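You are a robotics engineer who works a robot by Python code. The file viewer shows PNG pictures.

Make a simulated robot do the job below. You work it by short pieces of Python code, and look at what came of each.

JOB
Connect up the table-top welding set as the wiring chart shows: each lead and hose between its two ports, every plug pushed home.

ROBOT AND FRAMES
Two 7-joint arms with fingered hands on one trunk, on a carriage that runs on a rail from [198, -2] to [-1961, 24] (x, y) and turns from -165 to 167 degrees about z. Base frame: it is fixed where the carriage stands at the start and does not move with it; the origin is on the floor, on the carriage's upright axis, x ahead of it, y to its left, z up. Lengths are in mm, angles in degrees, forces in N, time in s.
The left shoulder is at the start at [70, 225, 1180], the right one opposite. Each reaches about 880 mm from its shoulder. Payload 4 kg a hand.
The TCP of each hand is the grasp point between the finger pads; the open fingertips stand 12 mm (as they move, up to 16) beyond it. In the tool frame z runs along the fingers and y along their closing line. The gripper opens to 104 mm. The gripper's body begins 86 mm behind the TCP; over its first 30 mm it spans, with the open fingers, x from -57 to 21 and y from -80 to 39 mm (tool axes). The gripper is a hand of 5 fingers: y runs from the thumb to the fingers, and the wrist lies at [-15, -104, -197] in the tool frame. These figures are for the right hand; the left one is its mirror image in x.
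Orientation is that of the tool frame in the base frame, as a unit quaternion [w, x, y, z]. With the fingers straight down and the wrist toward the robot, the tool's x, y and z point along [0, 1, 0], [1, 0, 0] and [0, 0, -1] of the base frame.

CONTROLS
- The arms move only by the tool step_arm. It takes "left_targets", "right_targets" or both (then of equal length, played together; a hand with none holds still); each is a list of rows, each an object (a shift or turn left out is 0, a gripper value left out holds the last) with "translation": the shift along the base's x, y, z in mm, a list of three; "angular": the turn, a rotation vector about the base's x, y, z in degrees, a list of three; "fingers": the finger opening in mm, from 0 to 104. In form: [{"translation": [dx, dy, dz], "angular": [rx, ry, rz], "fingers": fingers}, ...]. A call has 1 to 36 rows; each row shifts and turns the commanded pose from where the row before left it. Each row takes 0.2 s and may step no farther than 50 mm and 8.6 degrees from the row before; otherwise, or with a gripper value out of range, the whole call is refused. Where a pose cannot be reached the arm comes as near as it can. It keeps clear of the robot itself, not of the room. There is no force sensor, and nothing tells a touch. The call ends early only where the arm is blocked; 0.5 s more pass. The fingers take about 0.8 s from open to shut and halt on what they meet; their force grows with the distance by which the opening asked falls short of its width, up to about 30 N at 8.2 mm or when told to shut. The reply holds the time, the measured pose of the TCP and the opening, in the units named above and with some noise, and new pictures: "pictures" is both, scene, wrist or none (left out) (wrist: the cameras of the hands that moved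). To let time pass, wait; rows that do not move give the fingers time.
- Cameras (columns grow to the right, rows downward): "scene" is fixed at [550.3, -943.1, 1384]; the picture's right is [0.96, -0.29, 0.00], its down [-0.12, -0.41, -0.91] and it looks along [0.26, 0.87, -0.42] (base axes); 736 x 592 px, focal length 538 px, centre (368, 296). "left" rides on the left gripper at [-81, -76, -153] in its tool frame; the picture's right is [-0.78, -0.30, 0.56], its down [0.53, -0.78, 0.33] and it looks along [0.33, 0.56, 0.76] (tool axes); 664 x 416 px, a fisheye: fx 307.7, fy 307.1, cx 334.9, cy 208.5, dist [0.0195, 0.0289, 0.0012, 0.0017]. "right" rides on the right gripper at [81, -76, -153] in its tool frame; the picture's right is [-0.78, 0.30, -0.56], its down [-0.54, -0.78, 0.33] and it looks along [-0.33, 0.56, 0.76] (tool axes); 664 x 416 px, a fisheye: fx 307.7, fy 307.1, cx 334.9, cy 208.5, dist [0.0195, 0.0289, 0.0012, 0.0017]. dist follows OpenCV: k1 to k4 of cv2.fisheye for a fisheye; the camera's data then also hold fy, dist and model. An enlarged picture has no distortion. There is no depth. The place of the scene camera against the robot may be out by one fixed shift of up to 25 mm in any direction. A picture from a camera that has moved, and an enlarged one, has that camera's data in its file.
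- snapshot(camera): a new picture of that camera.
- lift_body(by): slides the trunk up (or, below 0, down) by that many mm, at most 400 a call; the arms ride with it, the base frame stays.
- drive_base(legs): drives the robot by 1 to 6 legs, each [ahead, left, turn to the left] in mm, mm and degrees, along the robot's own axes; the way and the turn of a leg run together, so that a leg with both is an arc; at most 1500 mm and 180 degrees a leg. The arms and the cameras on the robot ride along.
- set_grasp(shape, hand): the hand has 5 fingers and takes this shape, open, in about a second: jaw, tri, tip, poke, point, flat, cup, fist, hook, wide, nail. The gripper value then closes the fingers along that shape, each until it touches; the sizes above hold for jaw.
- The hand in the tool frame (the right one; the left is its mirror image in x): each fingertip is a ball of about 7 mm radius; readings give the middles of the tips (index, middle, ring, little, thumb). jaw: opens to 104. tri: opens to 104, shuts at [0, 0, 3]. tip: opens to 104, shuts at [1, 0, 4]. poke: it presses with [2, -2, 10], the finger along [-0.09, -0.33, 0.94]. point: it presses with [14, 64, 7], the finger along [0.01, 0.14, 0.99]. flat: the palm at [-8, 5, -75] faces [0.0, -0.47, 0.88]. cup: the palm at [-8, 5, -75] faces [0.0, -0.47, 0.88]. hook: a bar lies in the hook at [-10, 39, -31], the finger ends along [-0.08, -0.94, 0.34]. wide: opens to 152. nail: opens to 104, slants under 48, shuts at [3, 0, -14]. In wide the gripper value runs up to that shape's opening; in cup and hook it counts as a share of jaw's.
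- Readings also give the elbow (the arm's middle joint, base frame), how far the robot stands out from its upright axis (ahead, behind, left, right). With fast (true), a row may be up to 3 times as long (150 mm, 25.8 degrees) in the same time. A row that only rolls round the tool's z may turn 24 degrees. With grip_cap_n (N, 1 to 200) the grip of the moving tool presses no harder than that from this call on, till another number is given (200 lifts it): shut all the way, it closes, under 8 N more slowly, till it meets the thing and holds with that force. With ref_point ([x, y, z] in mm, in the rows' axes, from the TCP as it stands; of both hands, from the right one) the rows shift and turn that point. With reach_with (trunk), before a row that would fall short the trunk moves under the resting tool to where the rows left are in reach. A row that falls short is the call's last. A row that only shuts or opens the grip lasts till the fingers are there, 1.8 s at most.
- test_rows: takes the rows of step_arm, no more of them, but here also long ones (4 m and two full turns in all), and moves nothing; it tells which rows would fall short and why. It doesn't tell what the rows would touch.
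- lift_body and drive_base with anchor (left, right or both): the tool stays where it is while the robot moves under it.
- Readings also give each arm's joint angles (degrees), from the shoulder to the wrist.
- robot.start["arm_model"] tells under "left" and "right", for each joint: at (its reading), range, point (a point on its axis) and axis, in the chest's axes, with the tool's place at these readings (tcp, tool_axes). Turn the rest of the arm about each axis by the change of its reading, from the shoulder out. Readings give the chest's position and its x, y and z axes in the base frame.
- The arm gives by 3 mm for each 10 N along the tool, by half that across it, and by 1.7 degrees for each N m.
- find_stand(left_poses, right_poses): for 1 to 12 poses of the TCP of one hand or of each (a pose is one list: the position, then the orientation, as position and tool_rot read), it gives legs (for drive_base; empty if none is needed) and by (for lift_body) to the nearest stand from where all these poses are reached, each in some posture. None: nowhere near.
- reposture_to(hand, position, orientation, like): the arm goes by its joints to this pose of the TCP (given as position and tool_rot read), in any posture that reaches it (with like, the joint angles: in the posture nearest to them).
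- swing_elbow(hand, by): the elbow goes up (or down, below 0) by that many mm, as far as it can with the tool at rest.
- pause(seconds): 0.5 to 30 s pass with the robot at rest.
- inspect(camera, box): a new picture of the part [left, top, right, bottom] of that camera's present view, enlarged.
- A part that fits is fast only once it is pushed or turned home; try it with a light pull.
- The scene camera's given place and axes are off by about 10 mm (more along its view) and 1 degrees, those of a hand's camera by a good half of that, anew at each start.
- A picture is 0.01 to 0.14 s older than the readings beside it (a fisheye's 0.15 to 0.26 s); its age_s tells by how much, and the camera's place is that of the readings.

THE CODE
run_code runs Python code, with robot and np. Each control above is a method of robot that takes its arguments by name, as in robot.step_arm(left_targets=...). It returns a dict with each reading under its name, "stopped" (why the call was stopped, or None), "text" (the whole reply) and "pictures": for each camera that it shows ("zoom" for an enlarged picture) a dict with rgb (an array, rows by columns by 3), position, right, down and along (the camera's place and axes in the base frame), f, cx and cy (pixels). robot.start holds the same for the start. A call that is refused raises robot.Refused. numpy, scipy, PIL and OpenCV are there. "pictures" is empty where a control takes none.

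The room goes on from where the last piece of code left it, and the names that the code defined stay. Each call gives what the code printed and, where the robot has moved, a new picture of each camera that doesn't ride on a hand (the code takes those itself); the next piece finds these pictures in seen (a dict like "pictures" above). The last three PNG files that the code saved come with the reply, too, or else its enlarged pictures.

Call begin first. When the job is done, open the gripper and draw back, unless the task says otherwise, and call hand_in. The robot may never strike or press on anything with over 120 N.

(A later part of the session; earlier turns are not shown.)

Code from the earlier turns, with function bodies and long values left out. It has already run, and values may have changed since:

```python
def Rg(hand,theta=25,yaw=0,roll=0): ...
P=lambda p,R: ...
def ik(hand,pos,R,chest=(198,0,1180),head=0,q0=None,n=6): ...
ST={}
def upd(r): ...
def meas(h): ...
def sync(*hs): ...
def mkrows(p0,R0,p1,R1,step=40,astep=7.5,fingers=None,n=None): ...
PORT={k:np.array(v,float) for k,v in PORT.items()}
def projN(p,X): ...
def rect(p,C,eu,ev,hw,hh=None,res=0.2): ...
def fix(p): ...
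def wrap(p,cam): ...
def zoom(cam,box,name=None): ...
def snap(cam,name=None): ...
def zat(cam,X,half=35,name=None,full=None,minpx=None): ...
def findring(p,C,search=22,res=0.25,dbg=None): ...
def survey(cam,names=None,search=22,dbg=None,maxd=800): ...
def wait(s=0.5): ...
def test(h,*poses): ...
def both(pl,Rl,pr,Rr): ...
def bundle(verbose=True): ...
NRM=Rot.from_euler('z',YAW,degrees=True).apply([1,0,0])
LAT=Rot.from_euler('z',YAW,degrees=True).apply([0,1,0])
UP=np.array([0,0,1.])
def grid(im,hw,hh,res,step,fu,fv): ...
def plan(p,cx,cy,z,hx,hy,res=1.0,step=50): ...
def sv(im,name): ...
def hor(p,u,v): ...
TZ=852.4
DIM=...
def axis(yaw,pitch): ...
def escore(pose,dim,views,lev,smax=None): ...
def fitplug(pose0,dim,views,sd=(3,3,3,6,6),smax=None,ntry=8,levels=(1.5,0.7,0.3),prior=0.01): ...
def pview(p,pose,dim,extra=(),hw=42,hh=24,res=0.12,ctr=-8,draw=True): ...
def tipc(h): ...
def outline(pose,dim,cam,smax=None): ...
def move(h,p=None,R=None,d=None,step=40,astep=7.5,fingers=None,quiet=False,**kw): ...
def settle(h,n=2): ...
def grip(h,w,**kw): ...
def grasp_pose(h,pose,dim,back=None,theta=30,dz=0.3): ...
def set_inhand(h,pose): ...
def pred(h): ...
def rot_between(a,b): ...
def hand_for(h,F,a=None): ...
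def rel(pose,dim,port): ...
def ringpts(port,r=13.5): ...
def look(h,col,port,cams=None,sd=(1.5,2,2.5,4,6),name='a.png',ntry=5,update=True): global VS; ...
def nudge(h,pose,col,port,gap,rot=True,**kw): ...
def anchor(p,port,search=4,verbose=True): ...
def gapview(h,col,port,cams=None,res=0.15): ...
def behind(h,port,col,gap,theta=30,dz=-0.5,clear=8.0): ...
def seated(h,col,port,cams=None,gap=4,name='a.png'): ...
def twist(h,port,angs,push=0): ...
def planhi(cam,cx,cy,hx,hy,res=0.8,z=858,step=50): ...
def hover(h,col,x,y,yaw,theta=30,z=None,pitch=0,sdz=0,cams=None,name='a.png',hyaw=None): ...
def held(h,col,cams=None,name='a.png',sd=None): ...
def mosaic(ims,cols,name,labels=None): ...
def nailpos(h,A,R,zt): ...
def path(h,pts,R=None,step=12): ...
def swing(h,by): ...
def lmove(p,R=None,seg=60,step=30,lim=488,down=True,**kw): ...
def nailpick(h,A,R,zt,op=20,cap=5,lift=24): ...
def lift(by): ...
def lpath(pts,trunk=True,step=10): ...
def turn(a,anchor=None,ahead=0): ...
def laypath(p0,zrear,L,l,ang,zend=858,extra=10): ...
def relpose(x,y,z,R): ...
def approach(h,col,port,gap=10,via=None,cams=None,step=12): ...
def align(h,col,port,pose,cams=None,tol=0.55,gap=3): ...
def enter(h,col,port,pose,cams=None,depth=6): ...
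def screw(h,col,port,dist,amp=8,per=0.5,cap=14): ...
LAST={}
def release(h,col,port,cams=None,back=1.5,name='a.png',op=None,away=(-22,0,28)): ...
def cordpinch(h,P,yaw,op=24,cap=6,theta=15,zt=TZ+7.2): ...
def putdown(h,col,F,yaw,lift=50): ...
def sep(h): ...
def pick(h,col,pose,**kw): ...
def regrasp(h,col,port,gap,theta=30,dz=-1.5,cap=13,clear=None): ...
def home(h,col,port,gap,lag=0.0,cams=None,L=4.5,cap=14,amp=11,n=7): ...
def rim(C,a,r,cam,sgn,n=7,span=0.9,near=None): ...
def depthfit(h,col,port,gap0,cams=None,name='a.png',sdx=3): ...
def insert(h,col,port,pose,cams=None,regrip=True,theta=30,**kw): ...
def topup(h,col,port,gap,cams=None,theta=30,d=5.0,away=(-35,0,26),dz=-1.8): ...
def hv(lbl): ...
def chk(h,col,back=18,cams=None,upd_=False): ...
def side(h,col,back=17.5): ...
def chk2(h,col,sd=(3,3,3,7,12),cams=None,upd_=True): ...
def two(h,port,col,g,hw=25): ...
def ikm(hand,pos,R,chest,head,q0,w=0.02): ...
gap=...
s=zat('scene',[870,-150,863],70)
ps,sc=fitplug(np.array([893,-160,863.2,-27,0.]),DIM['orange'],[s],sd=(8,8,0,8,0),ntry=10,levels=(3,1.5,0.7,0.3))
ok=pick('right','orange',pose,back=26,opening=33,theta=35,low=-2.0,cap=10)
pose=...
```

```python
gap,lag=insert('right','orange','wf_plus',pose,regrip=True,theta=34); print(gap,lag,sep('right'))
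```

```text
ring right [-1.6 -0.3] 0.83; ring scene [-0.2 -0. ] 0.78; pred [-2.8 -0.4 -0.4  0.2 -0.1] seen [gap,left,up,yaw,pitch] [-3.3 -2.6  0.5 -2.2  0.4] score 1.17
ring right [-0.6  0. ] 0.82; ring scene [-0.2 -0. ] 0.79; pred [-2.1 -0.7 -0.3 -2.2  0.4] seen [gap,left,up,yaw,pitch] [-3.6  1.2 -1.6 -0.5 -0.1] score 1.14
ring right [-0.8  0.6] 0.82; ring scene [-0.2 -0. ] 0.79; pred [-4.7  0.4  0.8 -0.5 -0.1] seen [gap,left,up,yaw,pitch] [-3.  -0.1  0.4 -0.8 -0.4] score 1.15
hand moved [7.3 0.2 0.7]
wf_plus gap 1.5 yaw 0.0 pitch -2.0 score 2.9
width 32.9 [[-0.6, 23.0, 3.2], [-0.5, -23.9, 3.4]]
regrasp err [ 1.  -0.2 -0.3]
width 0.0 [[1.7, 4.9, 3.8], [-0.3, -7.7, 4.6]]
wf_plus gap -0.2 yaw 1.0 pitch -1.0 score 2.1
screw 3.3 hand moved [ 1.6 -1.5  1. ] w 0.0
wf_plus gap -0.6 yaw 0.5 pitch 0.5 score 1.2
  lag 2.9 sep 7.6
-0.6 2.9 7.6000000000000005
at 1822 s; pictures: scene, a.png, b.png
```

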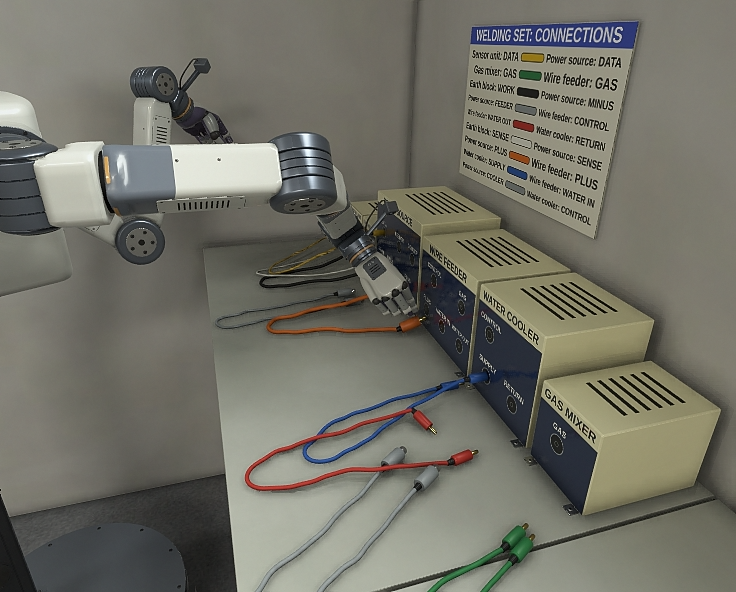

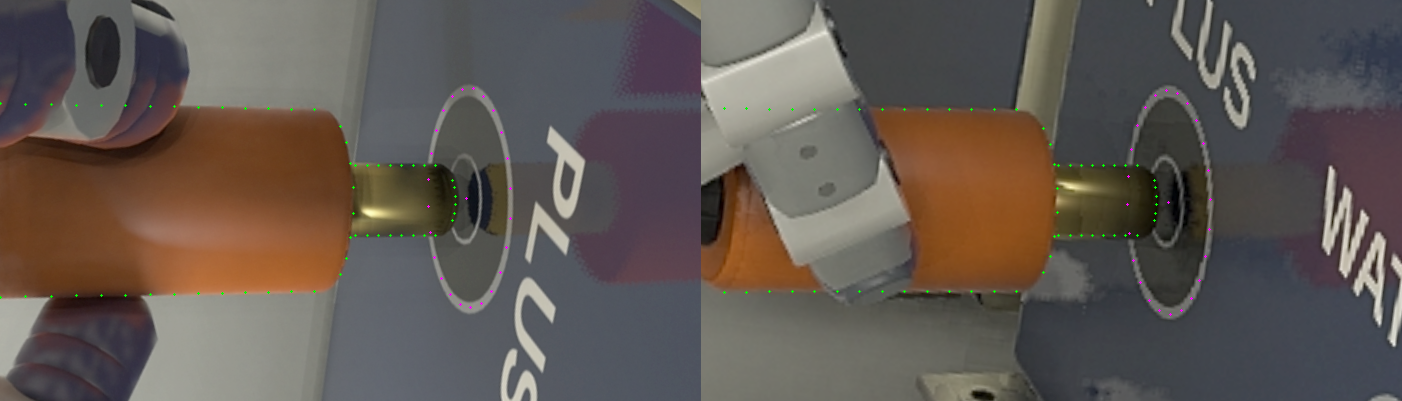

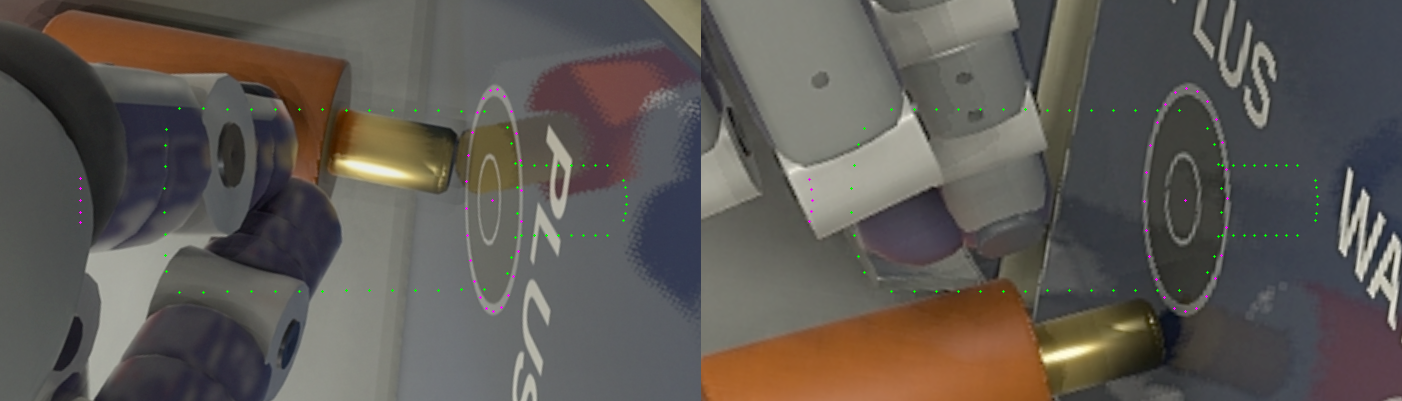

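```python
move('right',d=[-8,0,12],step=6,quiet=True); move('right',[895,-40,930],Rg('right',32,0),step=12,fingers=35,quiet=True); settle('right')
X=np.array([940,-38,872]); vs=[zat(c,X,55) for c in('right','scene')]
ps,sc=fitplug(np.array([952,-40,877,-5,18.]),DIM['orange'],vs,sd=(3,5,4,8,6),ntry=14,levels=(3,1.5,0.7,0.3)); print(ps,sc)
mosaic([pview(v,ps,DIM['orange'],hw=50,hh=35,res=0.15,ctr=-15) for v in vs],2,'a.png')
```

```text
[951.7 -38.6 875.8  -3.6  18.6] 1.3934256363987305
at 1827 s; pictures: scene, a.png
```

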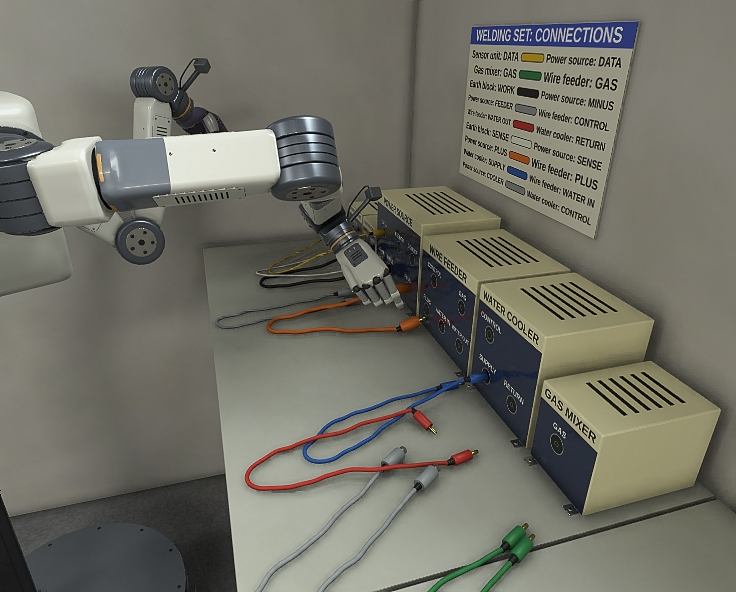

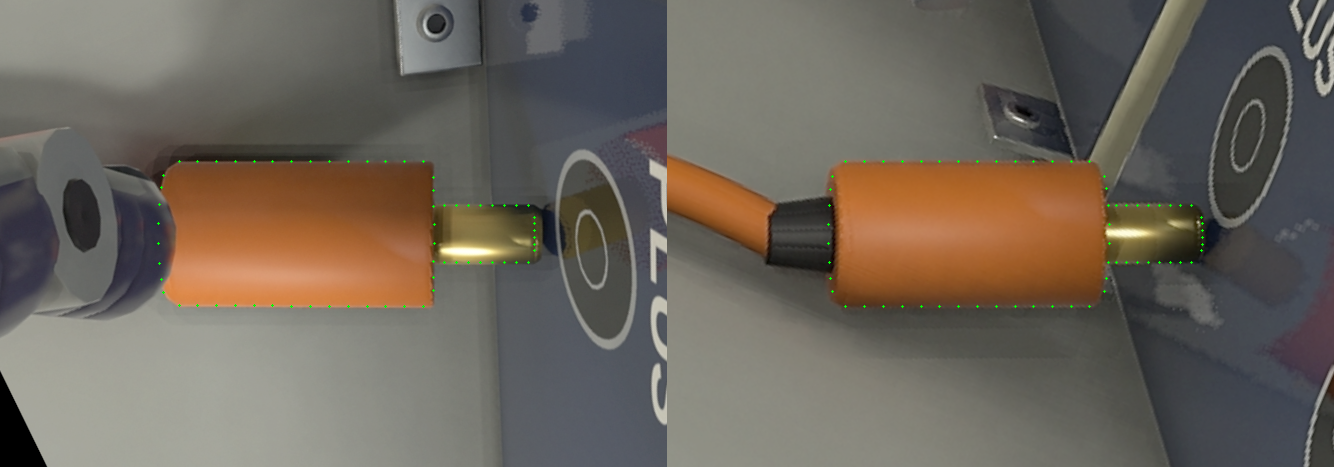

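```python
def goto(h,p,R,step=6,tol=0.8,n=3):
    move(h,p,R,step=step,quiet=True)
    for k in range(n):
        e=settle(h,3)[0]-np.array(p)
        if np.linalg.norm(e)<tol*1.4: break
        move(h,d=-e,quiet=True)
    return e
R=Rg('right',36,ps[3]); G=ps[:3]-axis(*ps[3:5])*24+[0,0,-3]; pg=G-R.apply([0,0,3.2])
move('right',pg+[0,0,25],R,step=12,fingers=33,quiet=True); print(goto('right',pg,R))
grip('right',0,grip_cap_n=9); settle('right'); set_inhand('right',ps); print(sep('right'))
move('right',d=[-20,0,6],step=5,quiet=True)
putdown('right','orange',[900,-40],-2,lift=45)
pose=hover('right','orange',900,-40,-2,theta=33)
```

```text
[ 1.1 -0.1  0.1]
width 17.7 [[-0.6, 14.2, 4.6], [-0.2, -17.3, 2.9]]
31.5
width 34.6 [[0.4, 23.9, 3.1], [-0.3, -25.1, 2.8]]
orange [902.  -50.3 863.2 -14.8   0. ] score 0.41
at 1844 s; pictures: scene, a.png
```

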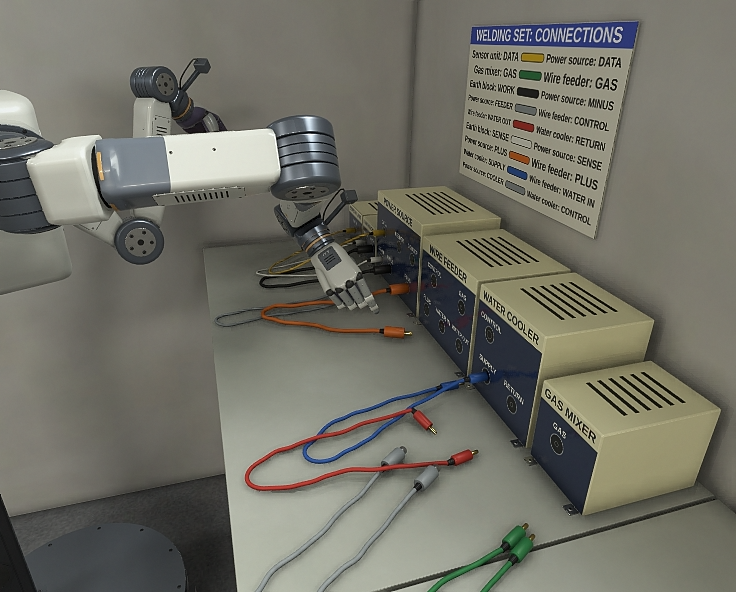

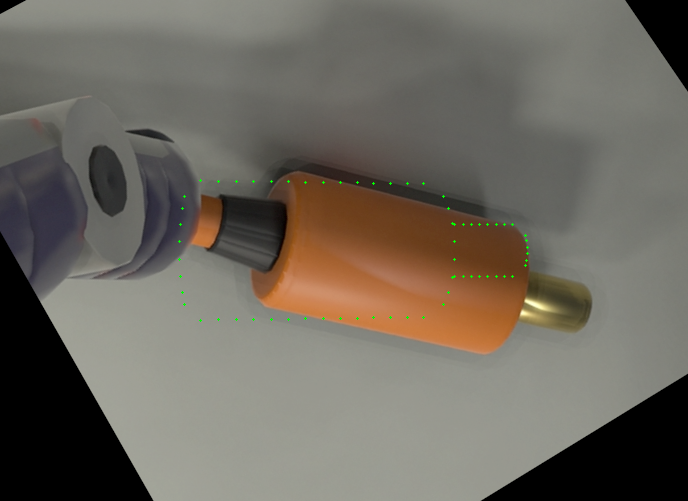

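```python
def pick2(h,col,pose,theta=33,back=None,cap=8,lift=18,opening=None,hyaw=None,zt=None):
    dim=DIM[col]; a=axis(*pose[3:5]); G=np.array(pose[:3])-a*(back or dim[1]*0.63); R=Rg(h,theta,pose[3] if hyaw is None else hyaw)
    G[2]=zt or max(G[2]-4.0,TZ+6.2); pg=G-R.apply([0,0,3.2])
    if not move(h,pg+[0,0,22],R,fingers=opening or 2*dim[0]+10,quiet=True): return False
    settle(h); goto(h,pg+[0,0,5],R,step=8); move(h,d=[0,0,-5],step=3,quiet=True); print('at grasp, err',settle(h,3)[0]-pg)
    grip(h,2*dim[0]+4); grip(h,0,grip_cap_n=cap); settle(h,3); set_inhand(h,pose)
    move(h,d=[0,0,lift],step=6,quiet=True); settle(h); ok=sep(h)>2*dim[0]+5; print('lifted; sep %.1f'%sep(h),ok); return ok
def dfit(h,col,port,lo,hi,cams=None,name=None):
    lo=max(lo,-0.6); return depthfit(h,col,port,(lo+hi)/2,cams,name=name,sdx=(hi-lo)/6)
def enter(h,col,port,pose,cams=None,depth=6):
    r=rel(pose,DIM[col],port); p0=meas(h)[0]; Lp=DIM[col][3]
    move(h,d=-LAT*r[1]-UP*r[2]+NRM*(-r[0]-1.5),step=3,quiet=True); move(h,d=NRM*(depth+1.5),step=2,quiet=True); print('hand moved',settle(h)[0]-p0,'sep %.1f'%sep(h))
    return dfit(h,col,port,Lp-depth-1.5,Lp+1.5,cams,name='b.png')[0]
def home(h,col,port,gap,lag=0.0,cams=None,L=4.5,cap=13,amp=11,n=5,until=0.7):
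    ims=[]; w0=sep(h); rp=DIM[col][2]
    for k in range(n):
        yw,pt=LAST['tilt']; corr=LAT*np.clip(yw*0.3,-0.8,0.8)+UP*np.clip((pt-2)*0.2,-0.8,0.0)
        if k and np.linalg.norm(corr)>0.45: move(h,d=corr,quiet=True)
        cyc=3 if gap>2.5 else 2; prog=min(gap-max(0,until-1.5),cyc*np.radians(4*amp)*rp*0.9)
        d=max(0.05,prog+(L-1 if prog>=gap-1e-6 else L)-lag)
        screw(h,col,port,d,per=d/(8*cyc)+1e-6,amp=amp,cap=cap)
        g2,im=dfit(h,col,port,gap-d-lag,gap+1,cams); lag+=d-(gap-g2); gap=g2; ims=im; print('  lag %.1f sep %.1f'%(lag,sep(h)))
        if sep(h)<w0-4: print('slipping'); break
        if gap<until: break
    mosaic(ims,2,'b.png'); return gap,lag
pose=hover('right','orange',912,-62,-27,theta=33)
```

```text
orange [914.1 -60.  863.2 -27.7   0. ] score 1.41
at 1846 s; pictures: scene, a.png
```

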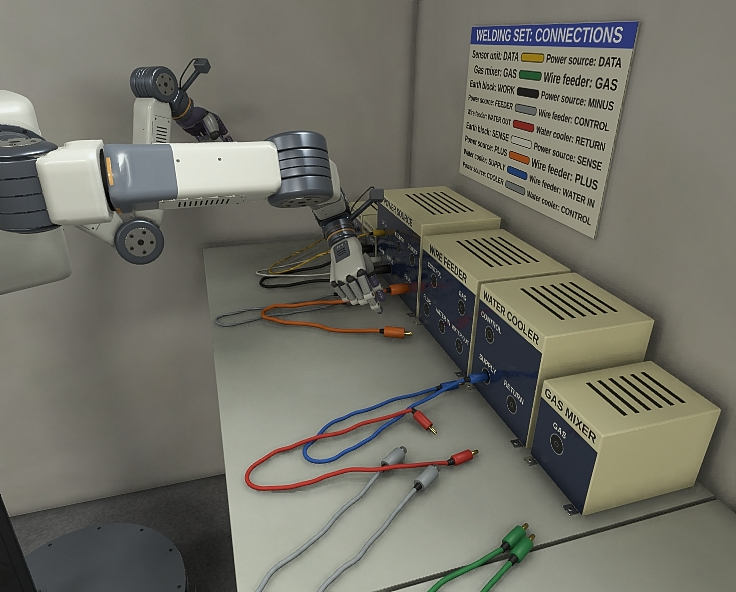

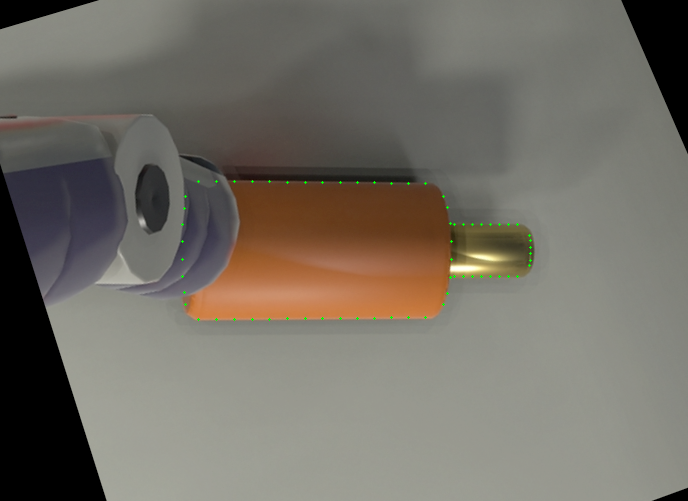

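```python
ok=pick2('right','orange',pose,theta=33,back=26,cap=10)
if ok:
    held('right','orange',name=None)
    p,R=hand_for('right',PORT['wf_plus']-NRM*25)
    pose=approach('right','orange','wf_plus',via=[[895,p[1],p[2]]]); print(sep('right'))
    pose=align('right','orange','wf_plus',pose)
```

```text
at grasp, err [-0.4 -0.5  1.3]
width 24.7 [[0.6, 20.6, 3.9], [0.1, -20.3, 2.6]]
width 18.7 [[1.8, 15.7, 4.3], [0.0, -17.9, 3.3]]
lifted; sep 33.4 True
held [-1.4  0.5  0.  -2.2  0. ] [-29.9  -0. ] score 1.32 w 16.5
w 17.7 elbow [691.8, -192.3, 1221.0] [92.0, 30.0, -124.1, 80.0, -119.4, 89.5, 3.3]
ring right [ 0.6 -0.8] 0.92; ring scene [-0.2 -0. ] 0.86; pred [-7.6  0.6 -1.1  0.1  0.2] seen [gap,left,up,yaw,pitch] [-8.3 -1.3  5.  -1.4  6.2] score 1.07
32.6
ring right [-0.6  0.1] 0.73; ring scene [-0.2 -0.1] 0.77; pred [-4.   0.6  1.1 -0.4 -0.2] seen [gap,left,up,yaw,pitch] [-3.9  0.3  1.  -0.2  3.7] score 1.1
ring right [-0.1  0.1] 0.7; ring scene [-0.2  0.1] 0.77; pred [-3.5 -1.2 -0.7 -0.2  3.7] seen [gap,left,up,yaw,pitch] [-3.3 -1.1  0.9 -0.4  3.5] score 1.09
ring right [-1.1 -0.2] 0.68; ring scene [-0.2 -0. ] 0.77; pred [-3.1 -0.2 -0.3 -0.3  3.5] seen [gap,left,up,yaw,pitch] [-3.   0.5 -0.3 -0.2  4.2] score 1.11
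ring right [0.2 0.9] 0.7; ring scene [-0.2 -0. ] 0.77; pred [-2.8  0.1  1.  -0.2  4.2] seen [gap,left,up,yaw,pitch] [-3.2  0.   0.6  0.9  4. ] score 1.1
at 1872 s; pictures: scene, a.png
```

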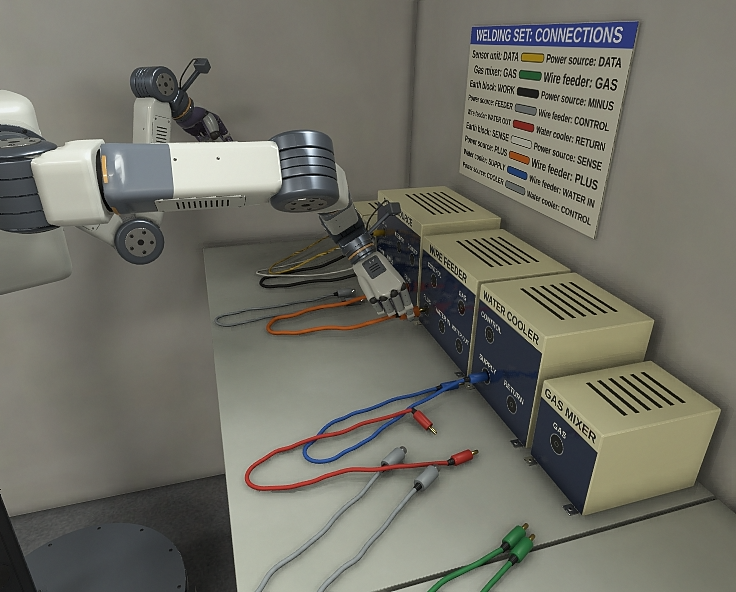

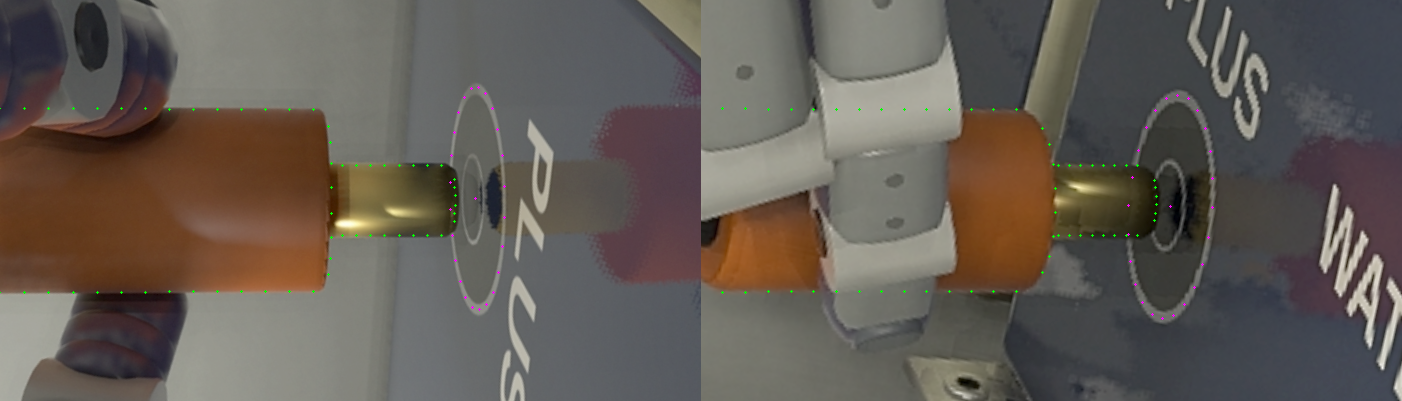

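```python
gap=enter('right','orange','wf_plus',pose,depth=5)
if gap<13.2:
    move('right',d=[0.7,0,2.0],quiet=True); gap,lag=home('right','orange','wf_plus',gap,lag=max(0,gap-10.2)+0.7)
```

```text
hand moved [ 6.3 -0.3 -1.9] sep 33.2
wf_plus gap 12.6 yaw 0.0 pitch 4.0 score 3.1
screw 10.212167393319383 hand moved [ 8.2 -0.8 -0.4] w 16.4
wf_plus gap 5.0 yaw 1.5 pitch 1.5 score 3.3
  lag 5.7 sep 29.6
screw 2.7878326066806167 hand moved [ 2.3  1.8 -0.3] w 16.3
wf_plus gap 2.2 yaw 0.5 pitch 2.0 score 3.2
  lag 5.7 sep 29.6
screw 0.05 hand moved [ 2.1 -0.7  0.4] w 16.4
wf_plus gap 0.7 yaw 0.0 pitch 2.5 score 3.2
  lag 4.3 sep 30.9
screw 0.05 hand moved [ 1.7 -0.2 -0.8] w 16.0
wf_plus gap 0.3 yaw 0.0 pitch 2.5 score 3.1
  lag 3.9 sep 32.5
at 1898 s; pictures: scene, b.png
```

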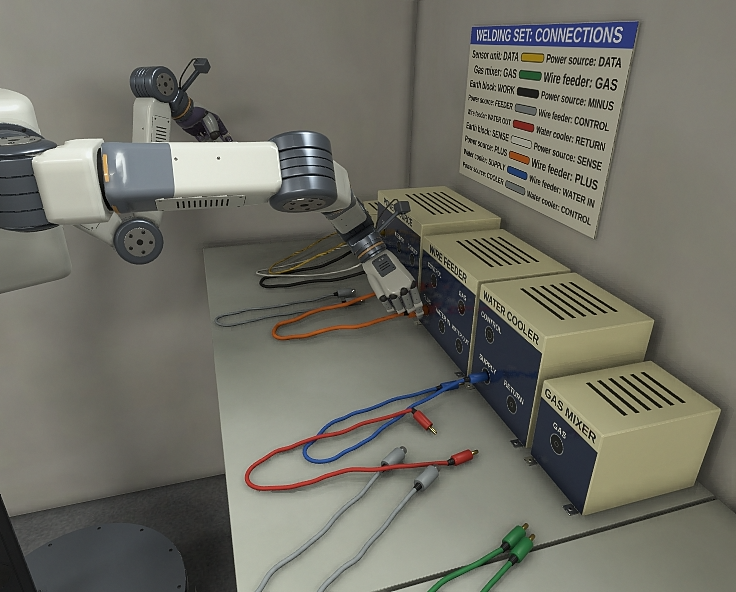

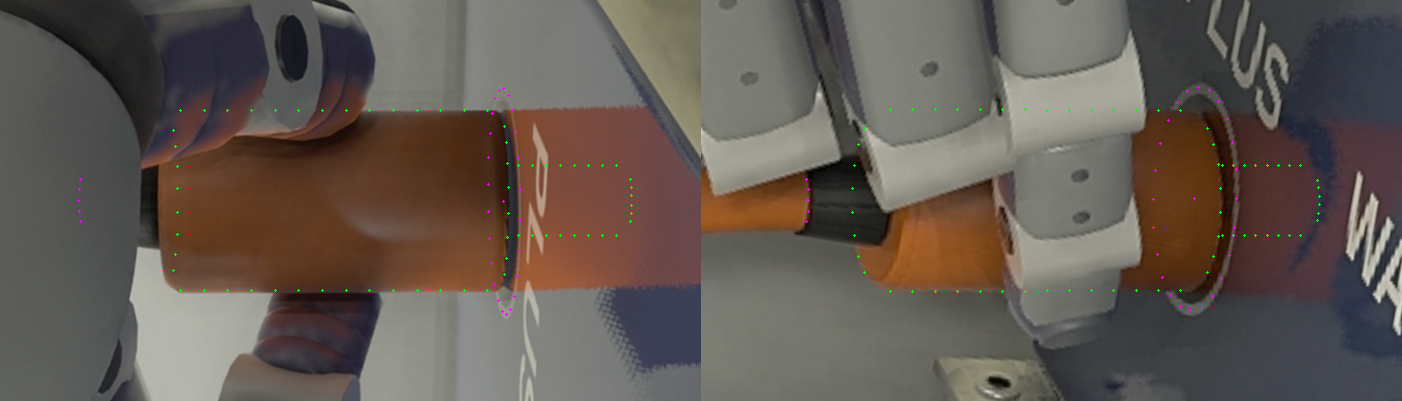

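```python
move('right',d=[0,0,1.5],quiet=True); screw('right','orange','wf_plus',1.0,per=1/16+1e-6,amp=11,cap=13)
gap=release('right','orange','wf_plus',name='a.png',away=(-35,0,30),back=2.5)
if gap>0.25 or max(map(abs,LAST['tilt']))>1: gap=topup('right','orange','wf_plus',gap,theta=33,dz=-2.0)
print(gap)
```

```text
screw 1.0 hand moved [1.5 0.7 0.4] w 15.6
width 36.8 [[-0.1, 25.7, 4.3], [0.0, -26.0, 2.8]]
wf_plus gap 0.2 yaw -0.5 pitch 0.0 score 4.1
0.19999999999999984
at 1909 s; pictures: scene, a.png
```

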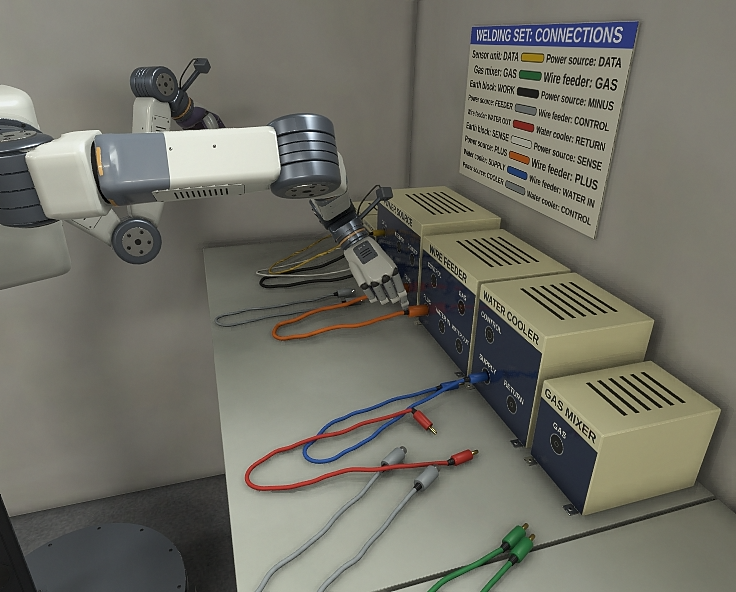

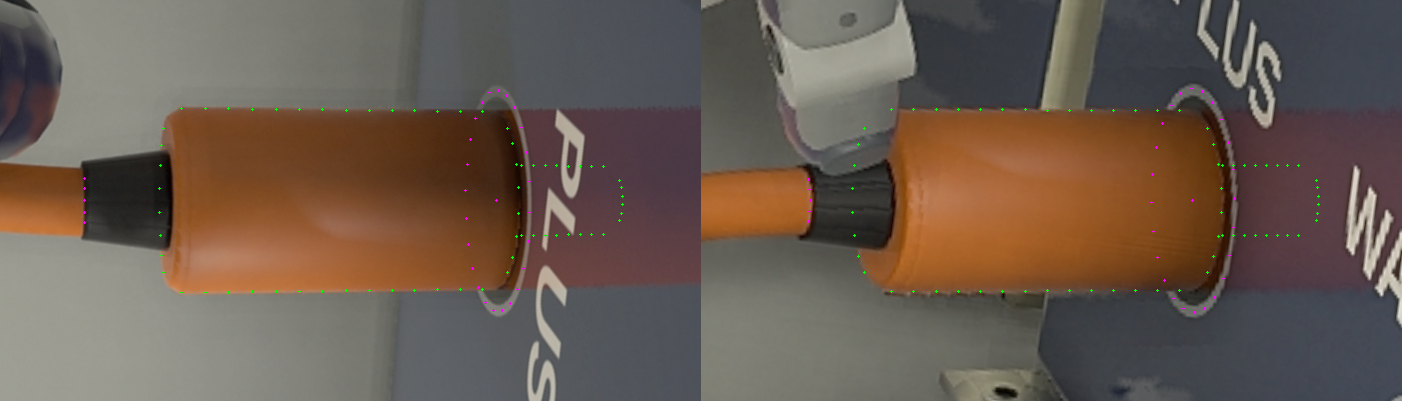

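```python
gap=topup('right','orange','wf_plus',gap,theta=33,dz=-2.0,d=5.0,away=(-40,0,32))
move('right',[820,-230,1000],Rg('right',30,0),step=25,quiet=True); wait()
im=planhi('right',800,-300,180,170,0.5,z=858,step=20); sv(im,'a.png'); zat('scene',[780,-320,860],200,'c.png');
```

```text
width 33.7 [[0.8, 21.8, 4.4], [0.4, -23.0, 2.3]]
regrasp err [-1.2  2.1  0.7]
width 17.4 [[0.3, 13.0, 4.1], [-0.8, -17.8, 3.1]]
screw 5.0 hand moved [2.4 0.8 1.1] w 17.6
width 37.3 [[-0.6, 24.9, 3.6], [-0.6, -25.5, 2.6]]
wf_plus gap -0.4 yaw -0.5 pitch 0.0 score 4.3
at 1935 s; pictures: scene, b.png, a.png, c.png
```

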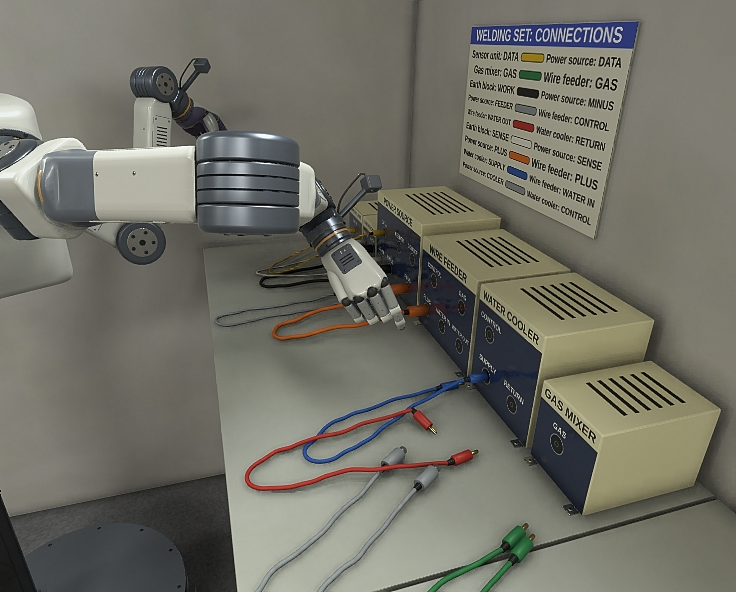

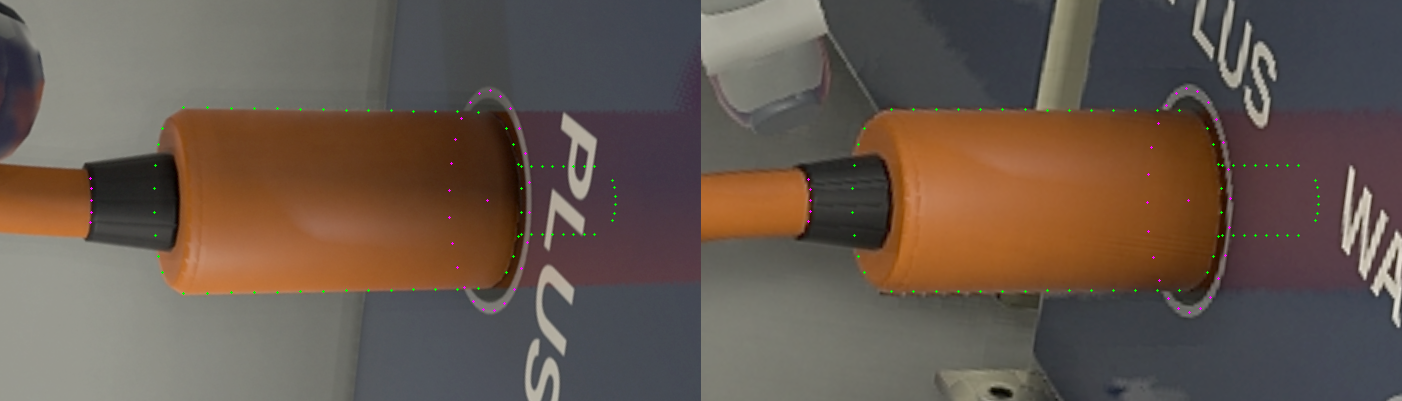

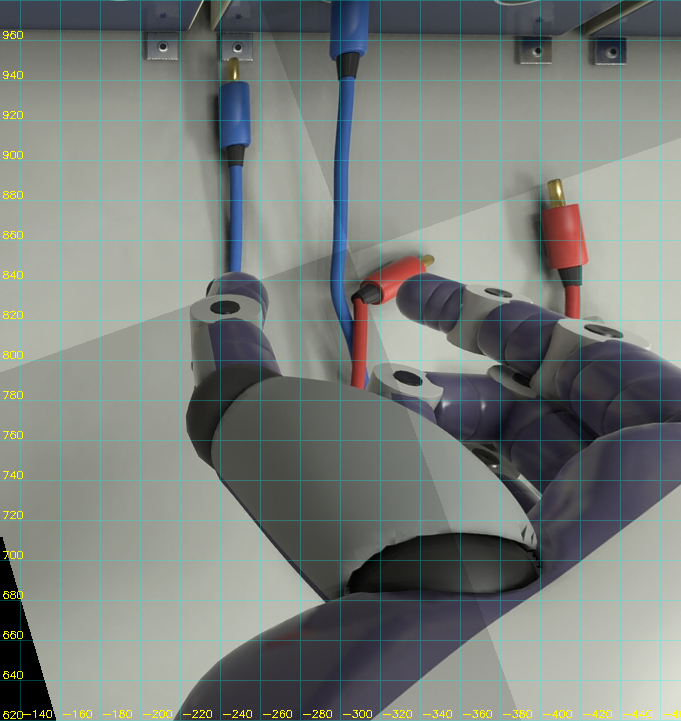

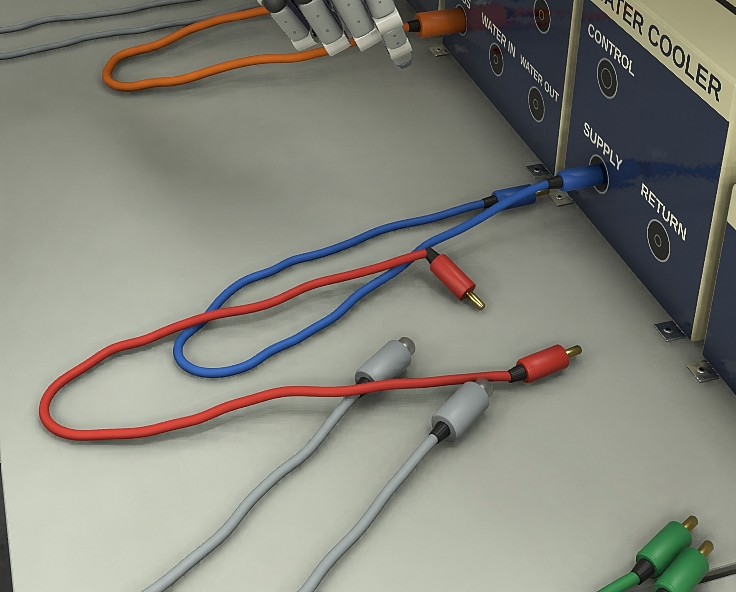

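```python
pose=hover('right','blue',938,-246,0,theta=30); print(ST['right_joint angles'])
```

```text
blue [ 935.7 -247.   859.9    1.1    0. ] score 1.5
[98.8, 65.0, -124.4, 101.7, -131.7, 89.0, -8.8]
at 1937 s; pictures: scene, a.png
```

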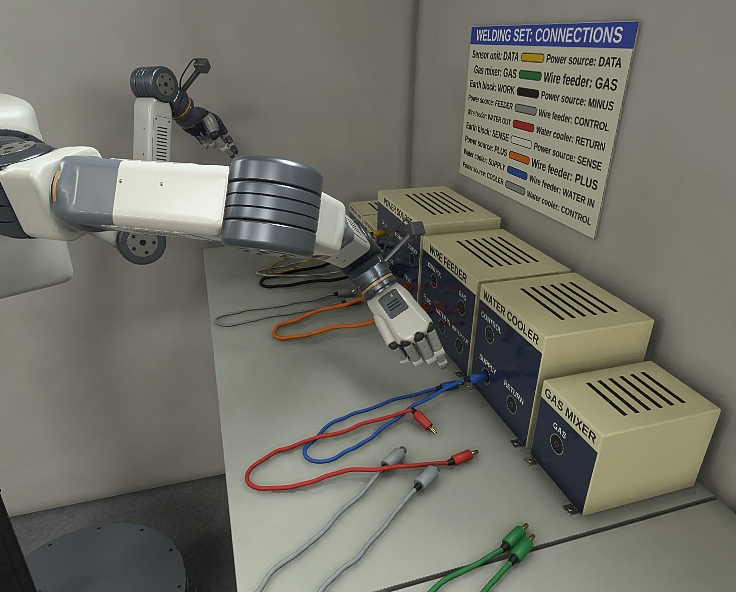

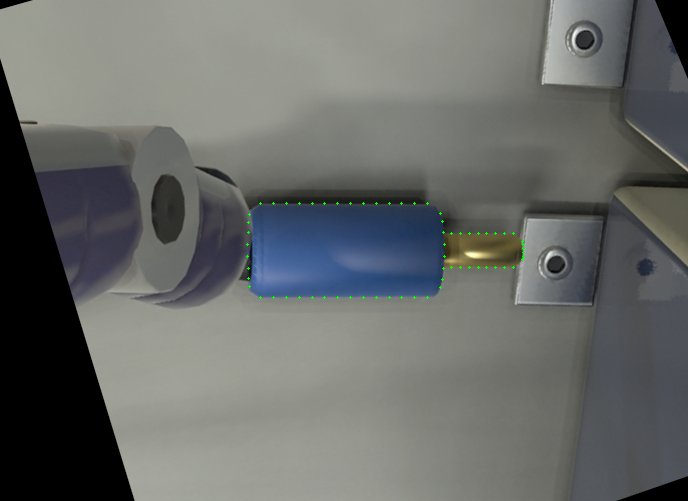

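```python
ok=pick2('right','blue',pose,theta=30,back=19,cap=7,opening=23,lift=10)
if ok:
    move('right',[895,-215,876],step=8,quiet=True); print(sep('right'))
    move('right',[890,-120,882],Rg('right',30,3),step=10,quiet=True); print(sep('right'))
    ims=chk2('right','blue',sd=(2,2,2,5,6)); mosaic(ims,2,'a.png'); zat('scene',[800,-220,860],190,'b.png')
```

```text
at grasp, err [ 1.5 -0.2  1.4]
width 17.6 [[1.1, 11.5, 3.2], [0.3, -13.1, 1.1]]
width 14.3 [[1.4, 11.0, 3.8], [0.3, -13.1, 1.1]]
lifted; sep 24.0 True
24.9
24.5
fit [ 910.7 -117.3  879.4    7.1    0.2] moved in hand [ 1.   1.4 -0.1  3.9 -0. ] sep 24.5 1.0
at 1959 s; pictures: scene, a.png, b.png
```

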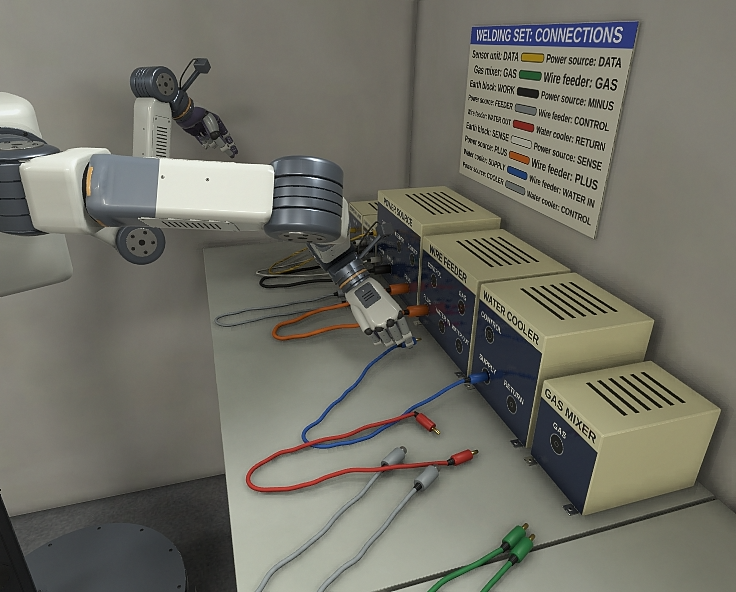

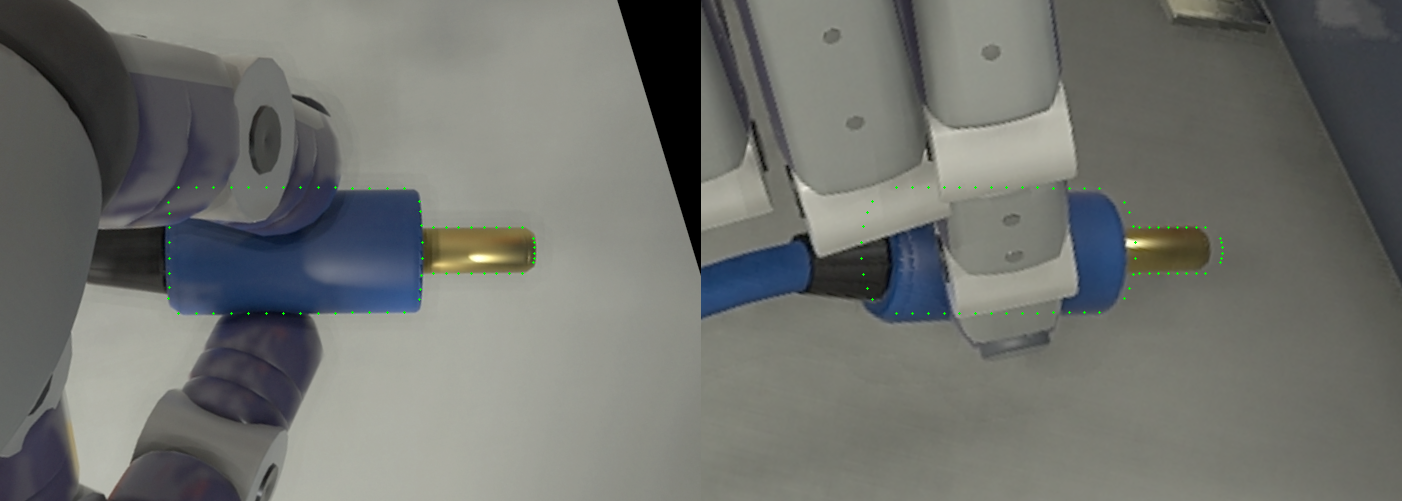

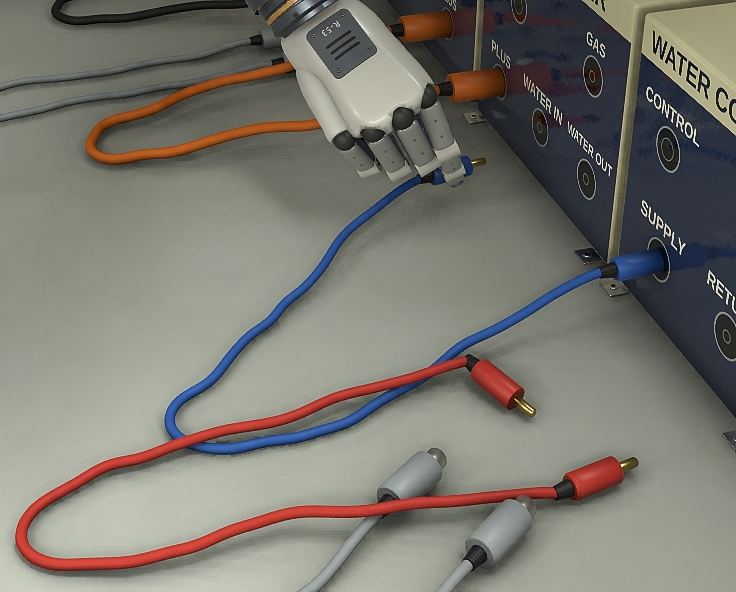

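```python
p,R=hand_for('right',PORT['wf_in']-NRM*24)
pose=approach('right','blue','wf_in',via=[[905,p[1],p[2]]]); print(sep('right'))
if sep('right')>20:
    pose=align('right','blue','wf_in',pose); print(sep('right'))
    if sep('right')>20: gap=enter('right','blue','wf_in',pose,depth=7)
```

```text
w 13.5 elbow [681.0, -249.0, 1208.0] [89.5, 40.4, -116.6, 81.9, -121.8, 94.1, -2.0]
ring right [-0.3  0.2] 0.82; ring scene [-0.2 -0. ] 0.93; pred [-8.9 -0.1  2.1  0.1  0.1] seen [gap,left,up,yaw,pitch] [-10.1  -1.    3.9  -1.1   4. ] score 1.11
23.8
ring right [-2.  -0.7] 0.4; ring scene [-0.2 -0. ] 0.85; pred [-2.1 -1.   0.9 -0.4 -0.1] seen [gap,left,up,yaw,pitch] [-2.7  1.2 -0.1  1.1  0.3] score 1.13
ring right [-0.7 -0.1] 0.5; ring scene [-0.2 -0. ] 0.93; pred [-3.2  2.   0.2  1.1  0.3] seen [gap,left,up,yaw,pitch] [-2.8  0.3  2.8  0.2  4.5] score 0.75
ring right [-0.8 -0.7] 0.54; ring scene [-0.2 -0. ] 0.93; pred [-4.2 -1.6 -0.2  0.2  4.5] seen [gap,left,up,yaw,pitch] [-5.2  1.3 -0.9  2.2  6.3] score 0.32
ring right [-1.1 -1.7] 0.48; ring scene [-0.2 -0. ] 0.93; pred [-2.6  0.6  0.   2.2  6.3] seen [gap,left,up,yaw,pitch] [-4.6  2.6 -0.3  5.4  6.9] score 0.32
9.899999999999999
at 1971 s; pictures: scene, a.png
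```

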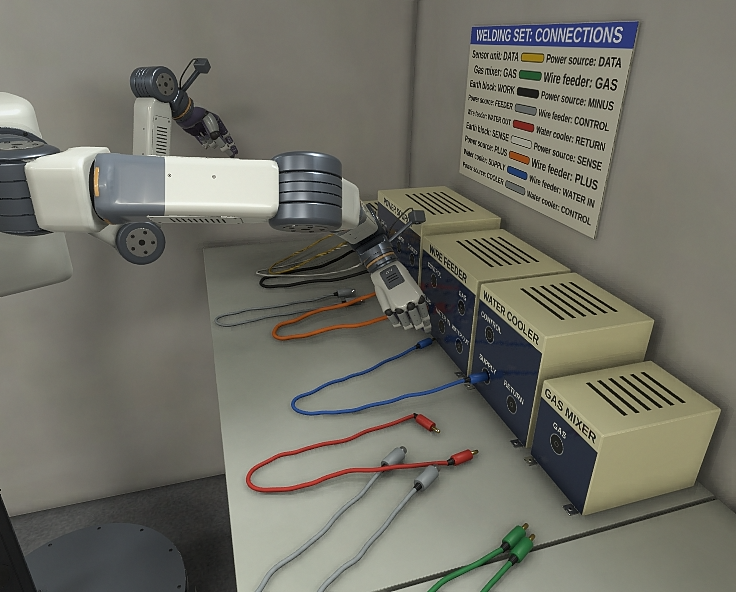

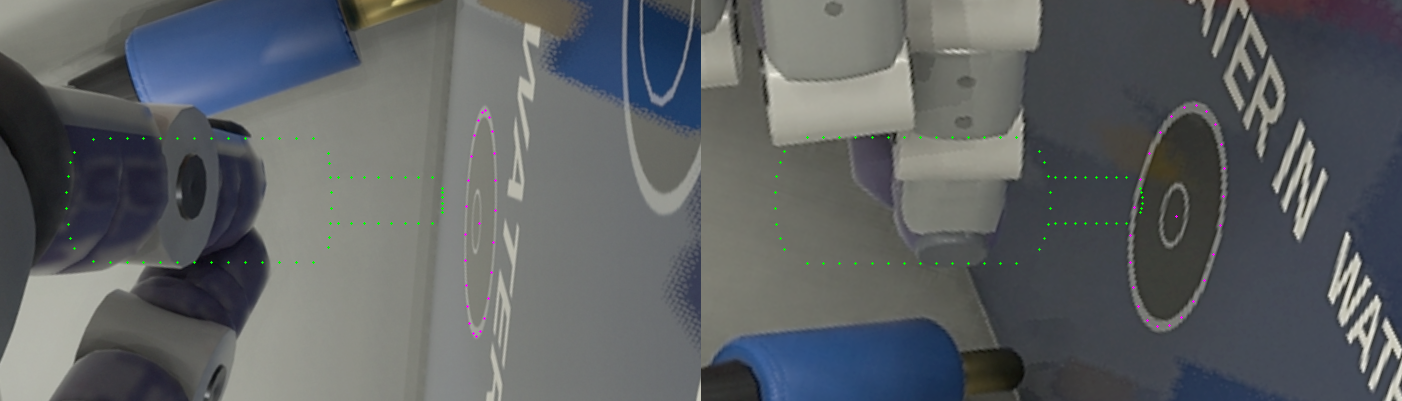

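```python
move('right',[880,-115,925],Rg('right',30,5),step=12,fingers=30,quiet=True); wait()
im=planhi('right',850,-80,125,90,0.35,z=857,step=10); sv(im,'b.png')
pose=hover('right','blue',948,-108,20,theta=30)
```

```text
blue [950.6 -96.9 859.9  21.2   0. ] score 1.3
at 1976 s; pictures: scene, b.png, a.png
```

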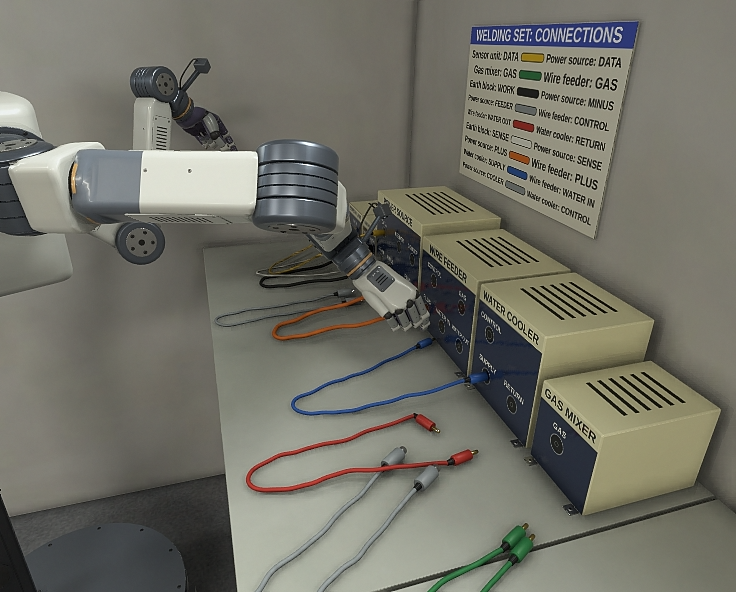

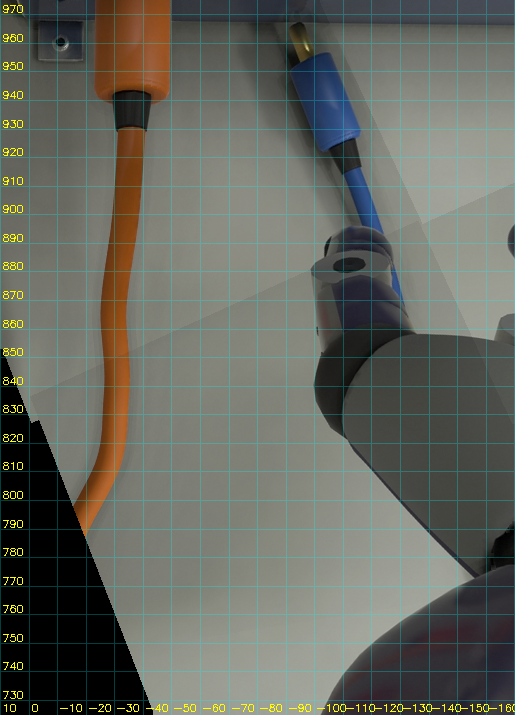

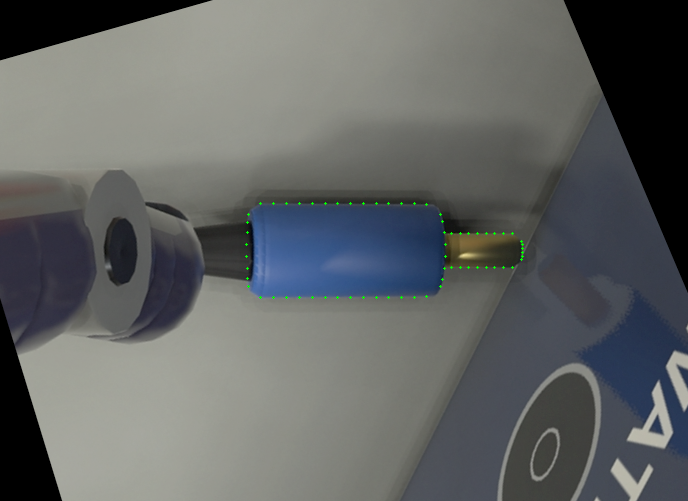

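```python
ok=pick2('right','blue',pose,theta=33,back=13,cap=6,opening=23,lift=8)
if ok:
    move('right',d=[-40,0,6],step=8,quiet=True)
    a=axis(8,0); p,R=hand_for('right',np.array([780,-40,TZ+26])+a*13,a); move('right',p,R,step=10,astep=2,quiet=True); settle('right'); print(sep('right'))
    im=planhi('right',790,-20,55,55,0.2,z=856.6,step=10); sv(im,'b.png'); zat('scene',[780,-20,860],90,'a.png'); print(tipc('right'))
```

```text
at grasp, err [1.3 1.4 0.7]
width 19.3 [[0.6, 14.8, 3.5], [0.4, -11.7, 2.0]]
width 15.2 [[1.1, 13.1, 2.5], [0.9, -11.9, 2.7]]
lifted; sep 25.1 True
24.7
[[782.7 -53.  878.9]
 [779.8 -28.5 879.2]]
at 1997 s; pictures: scene, b.png, a.png
```

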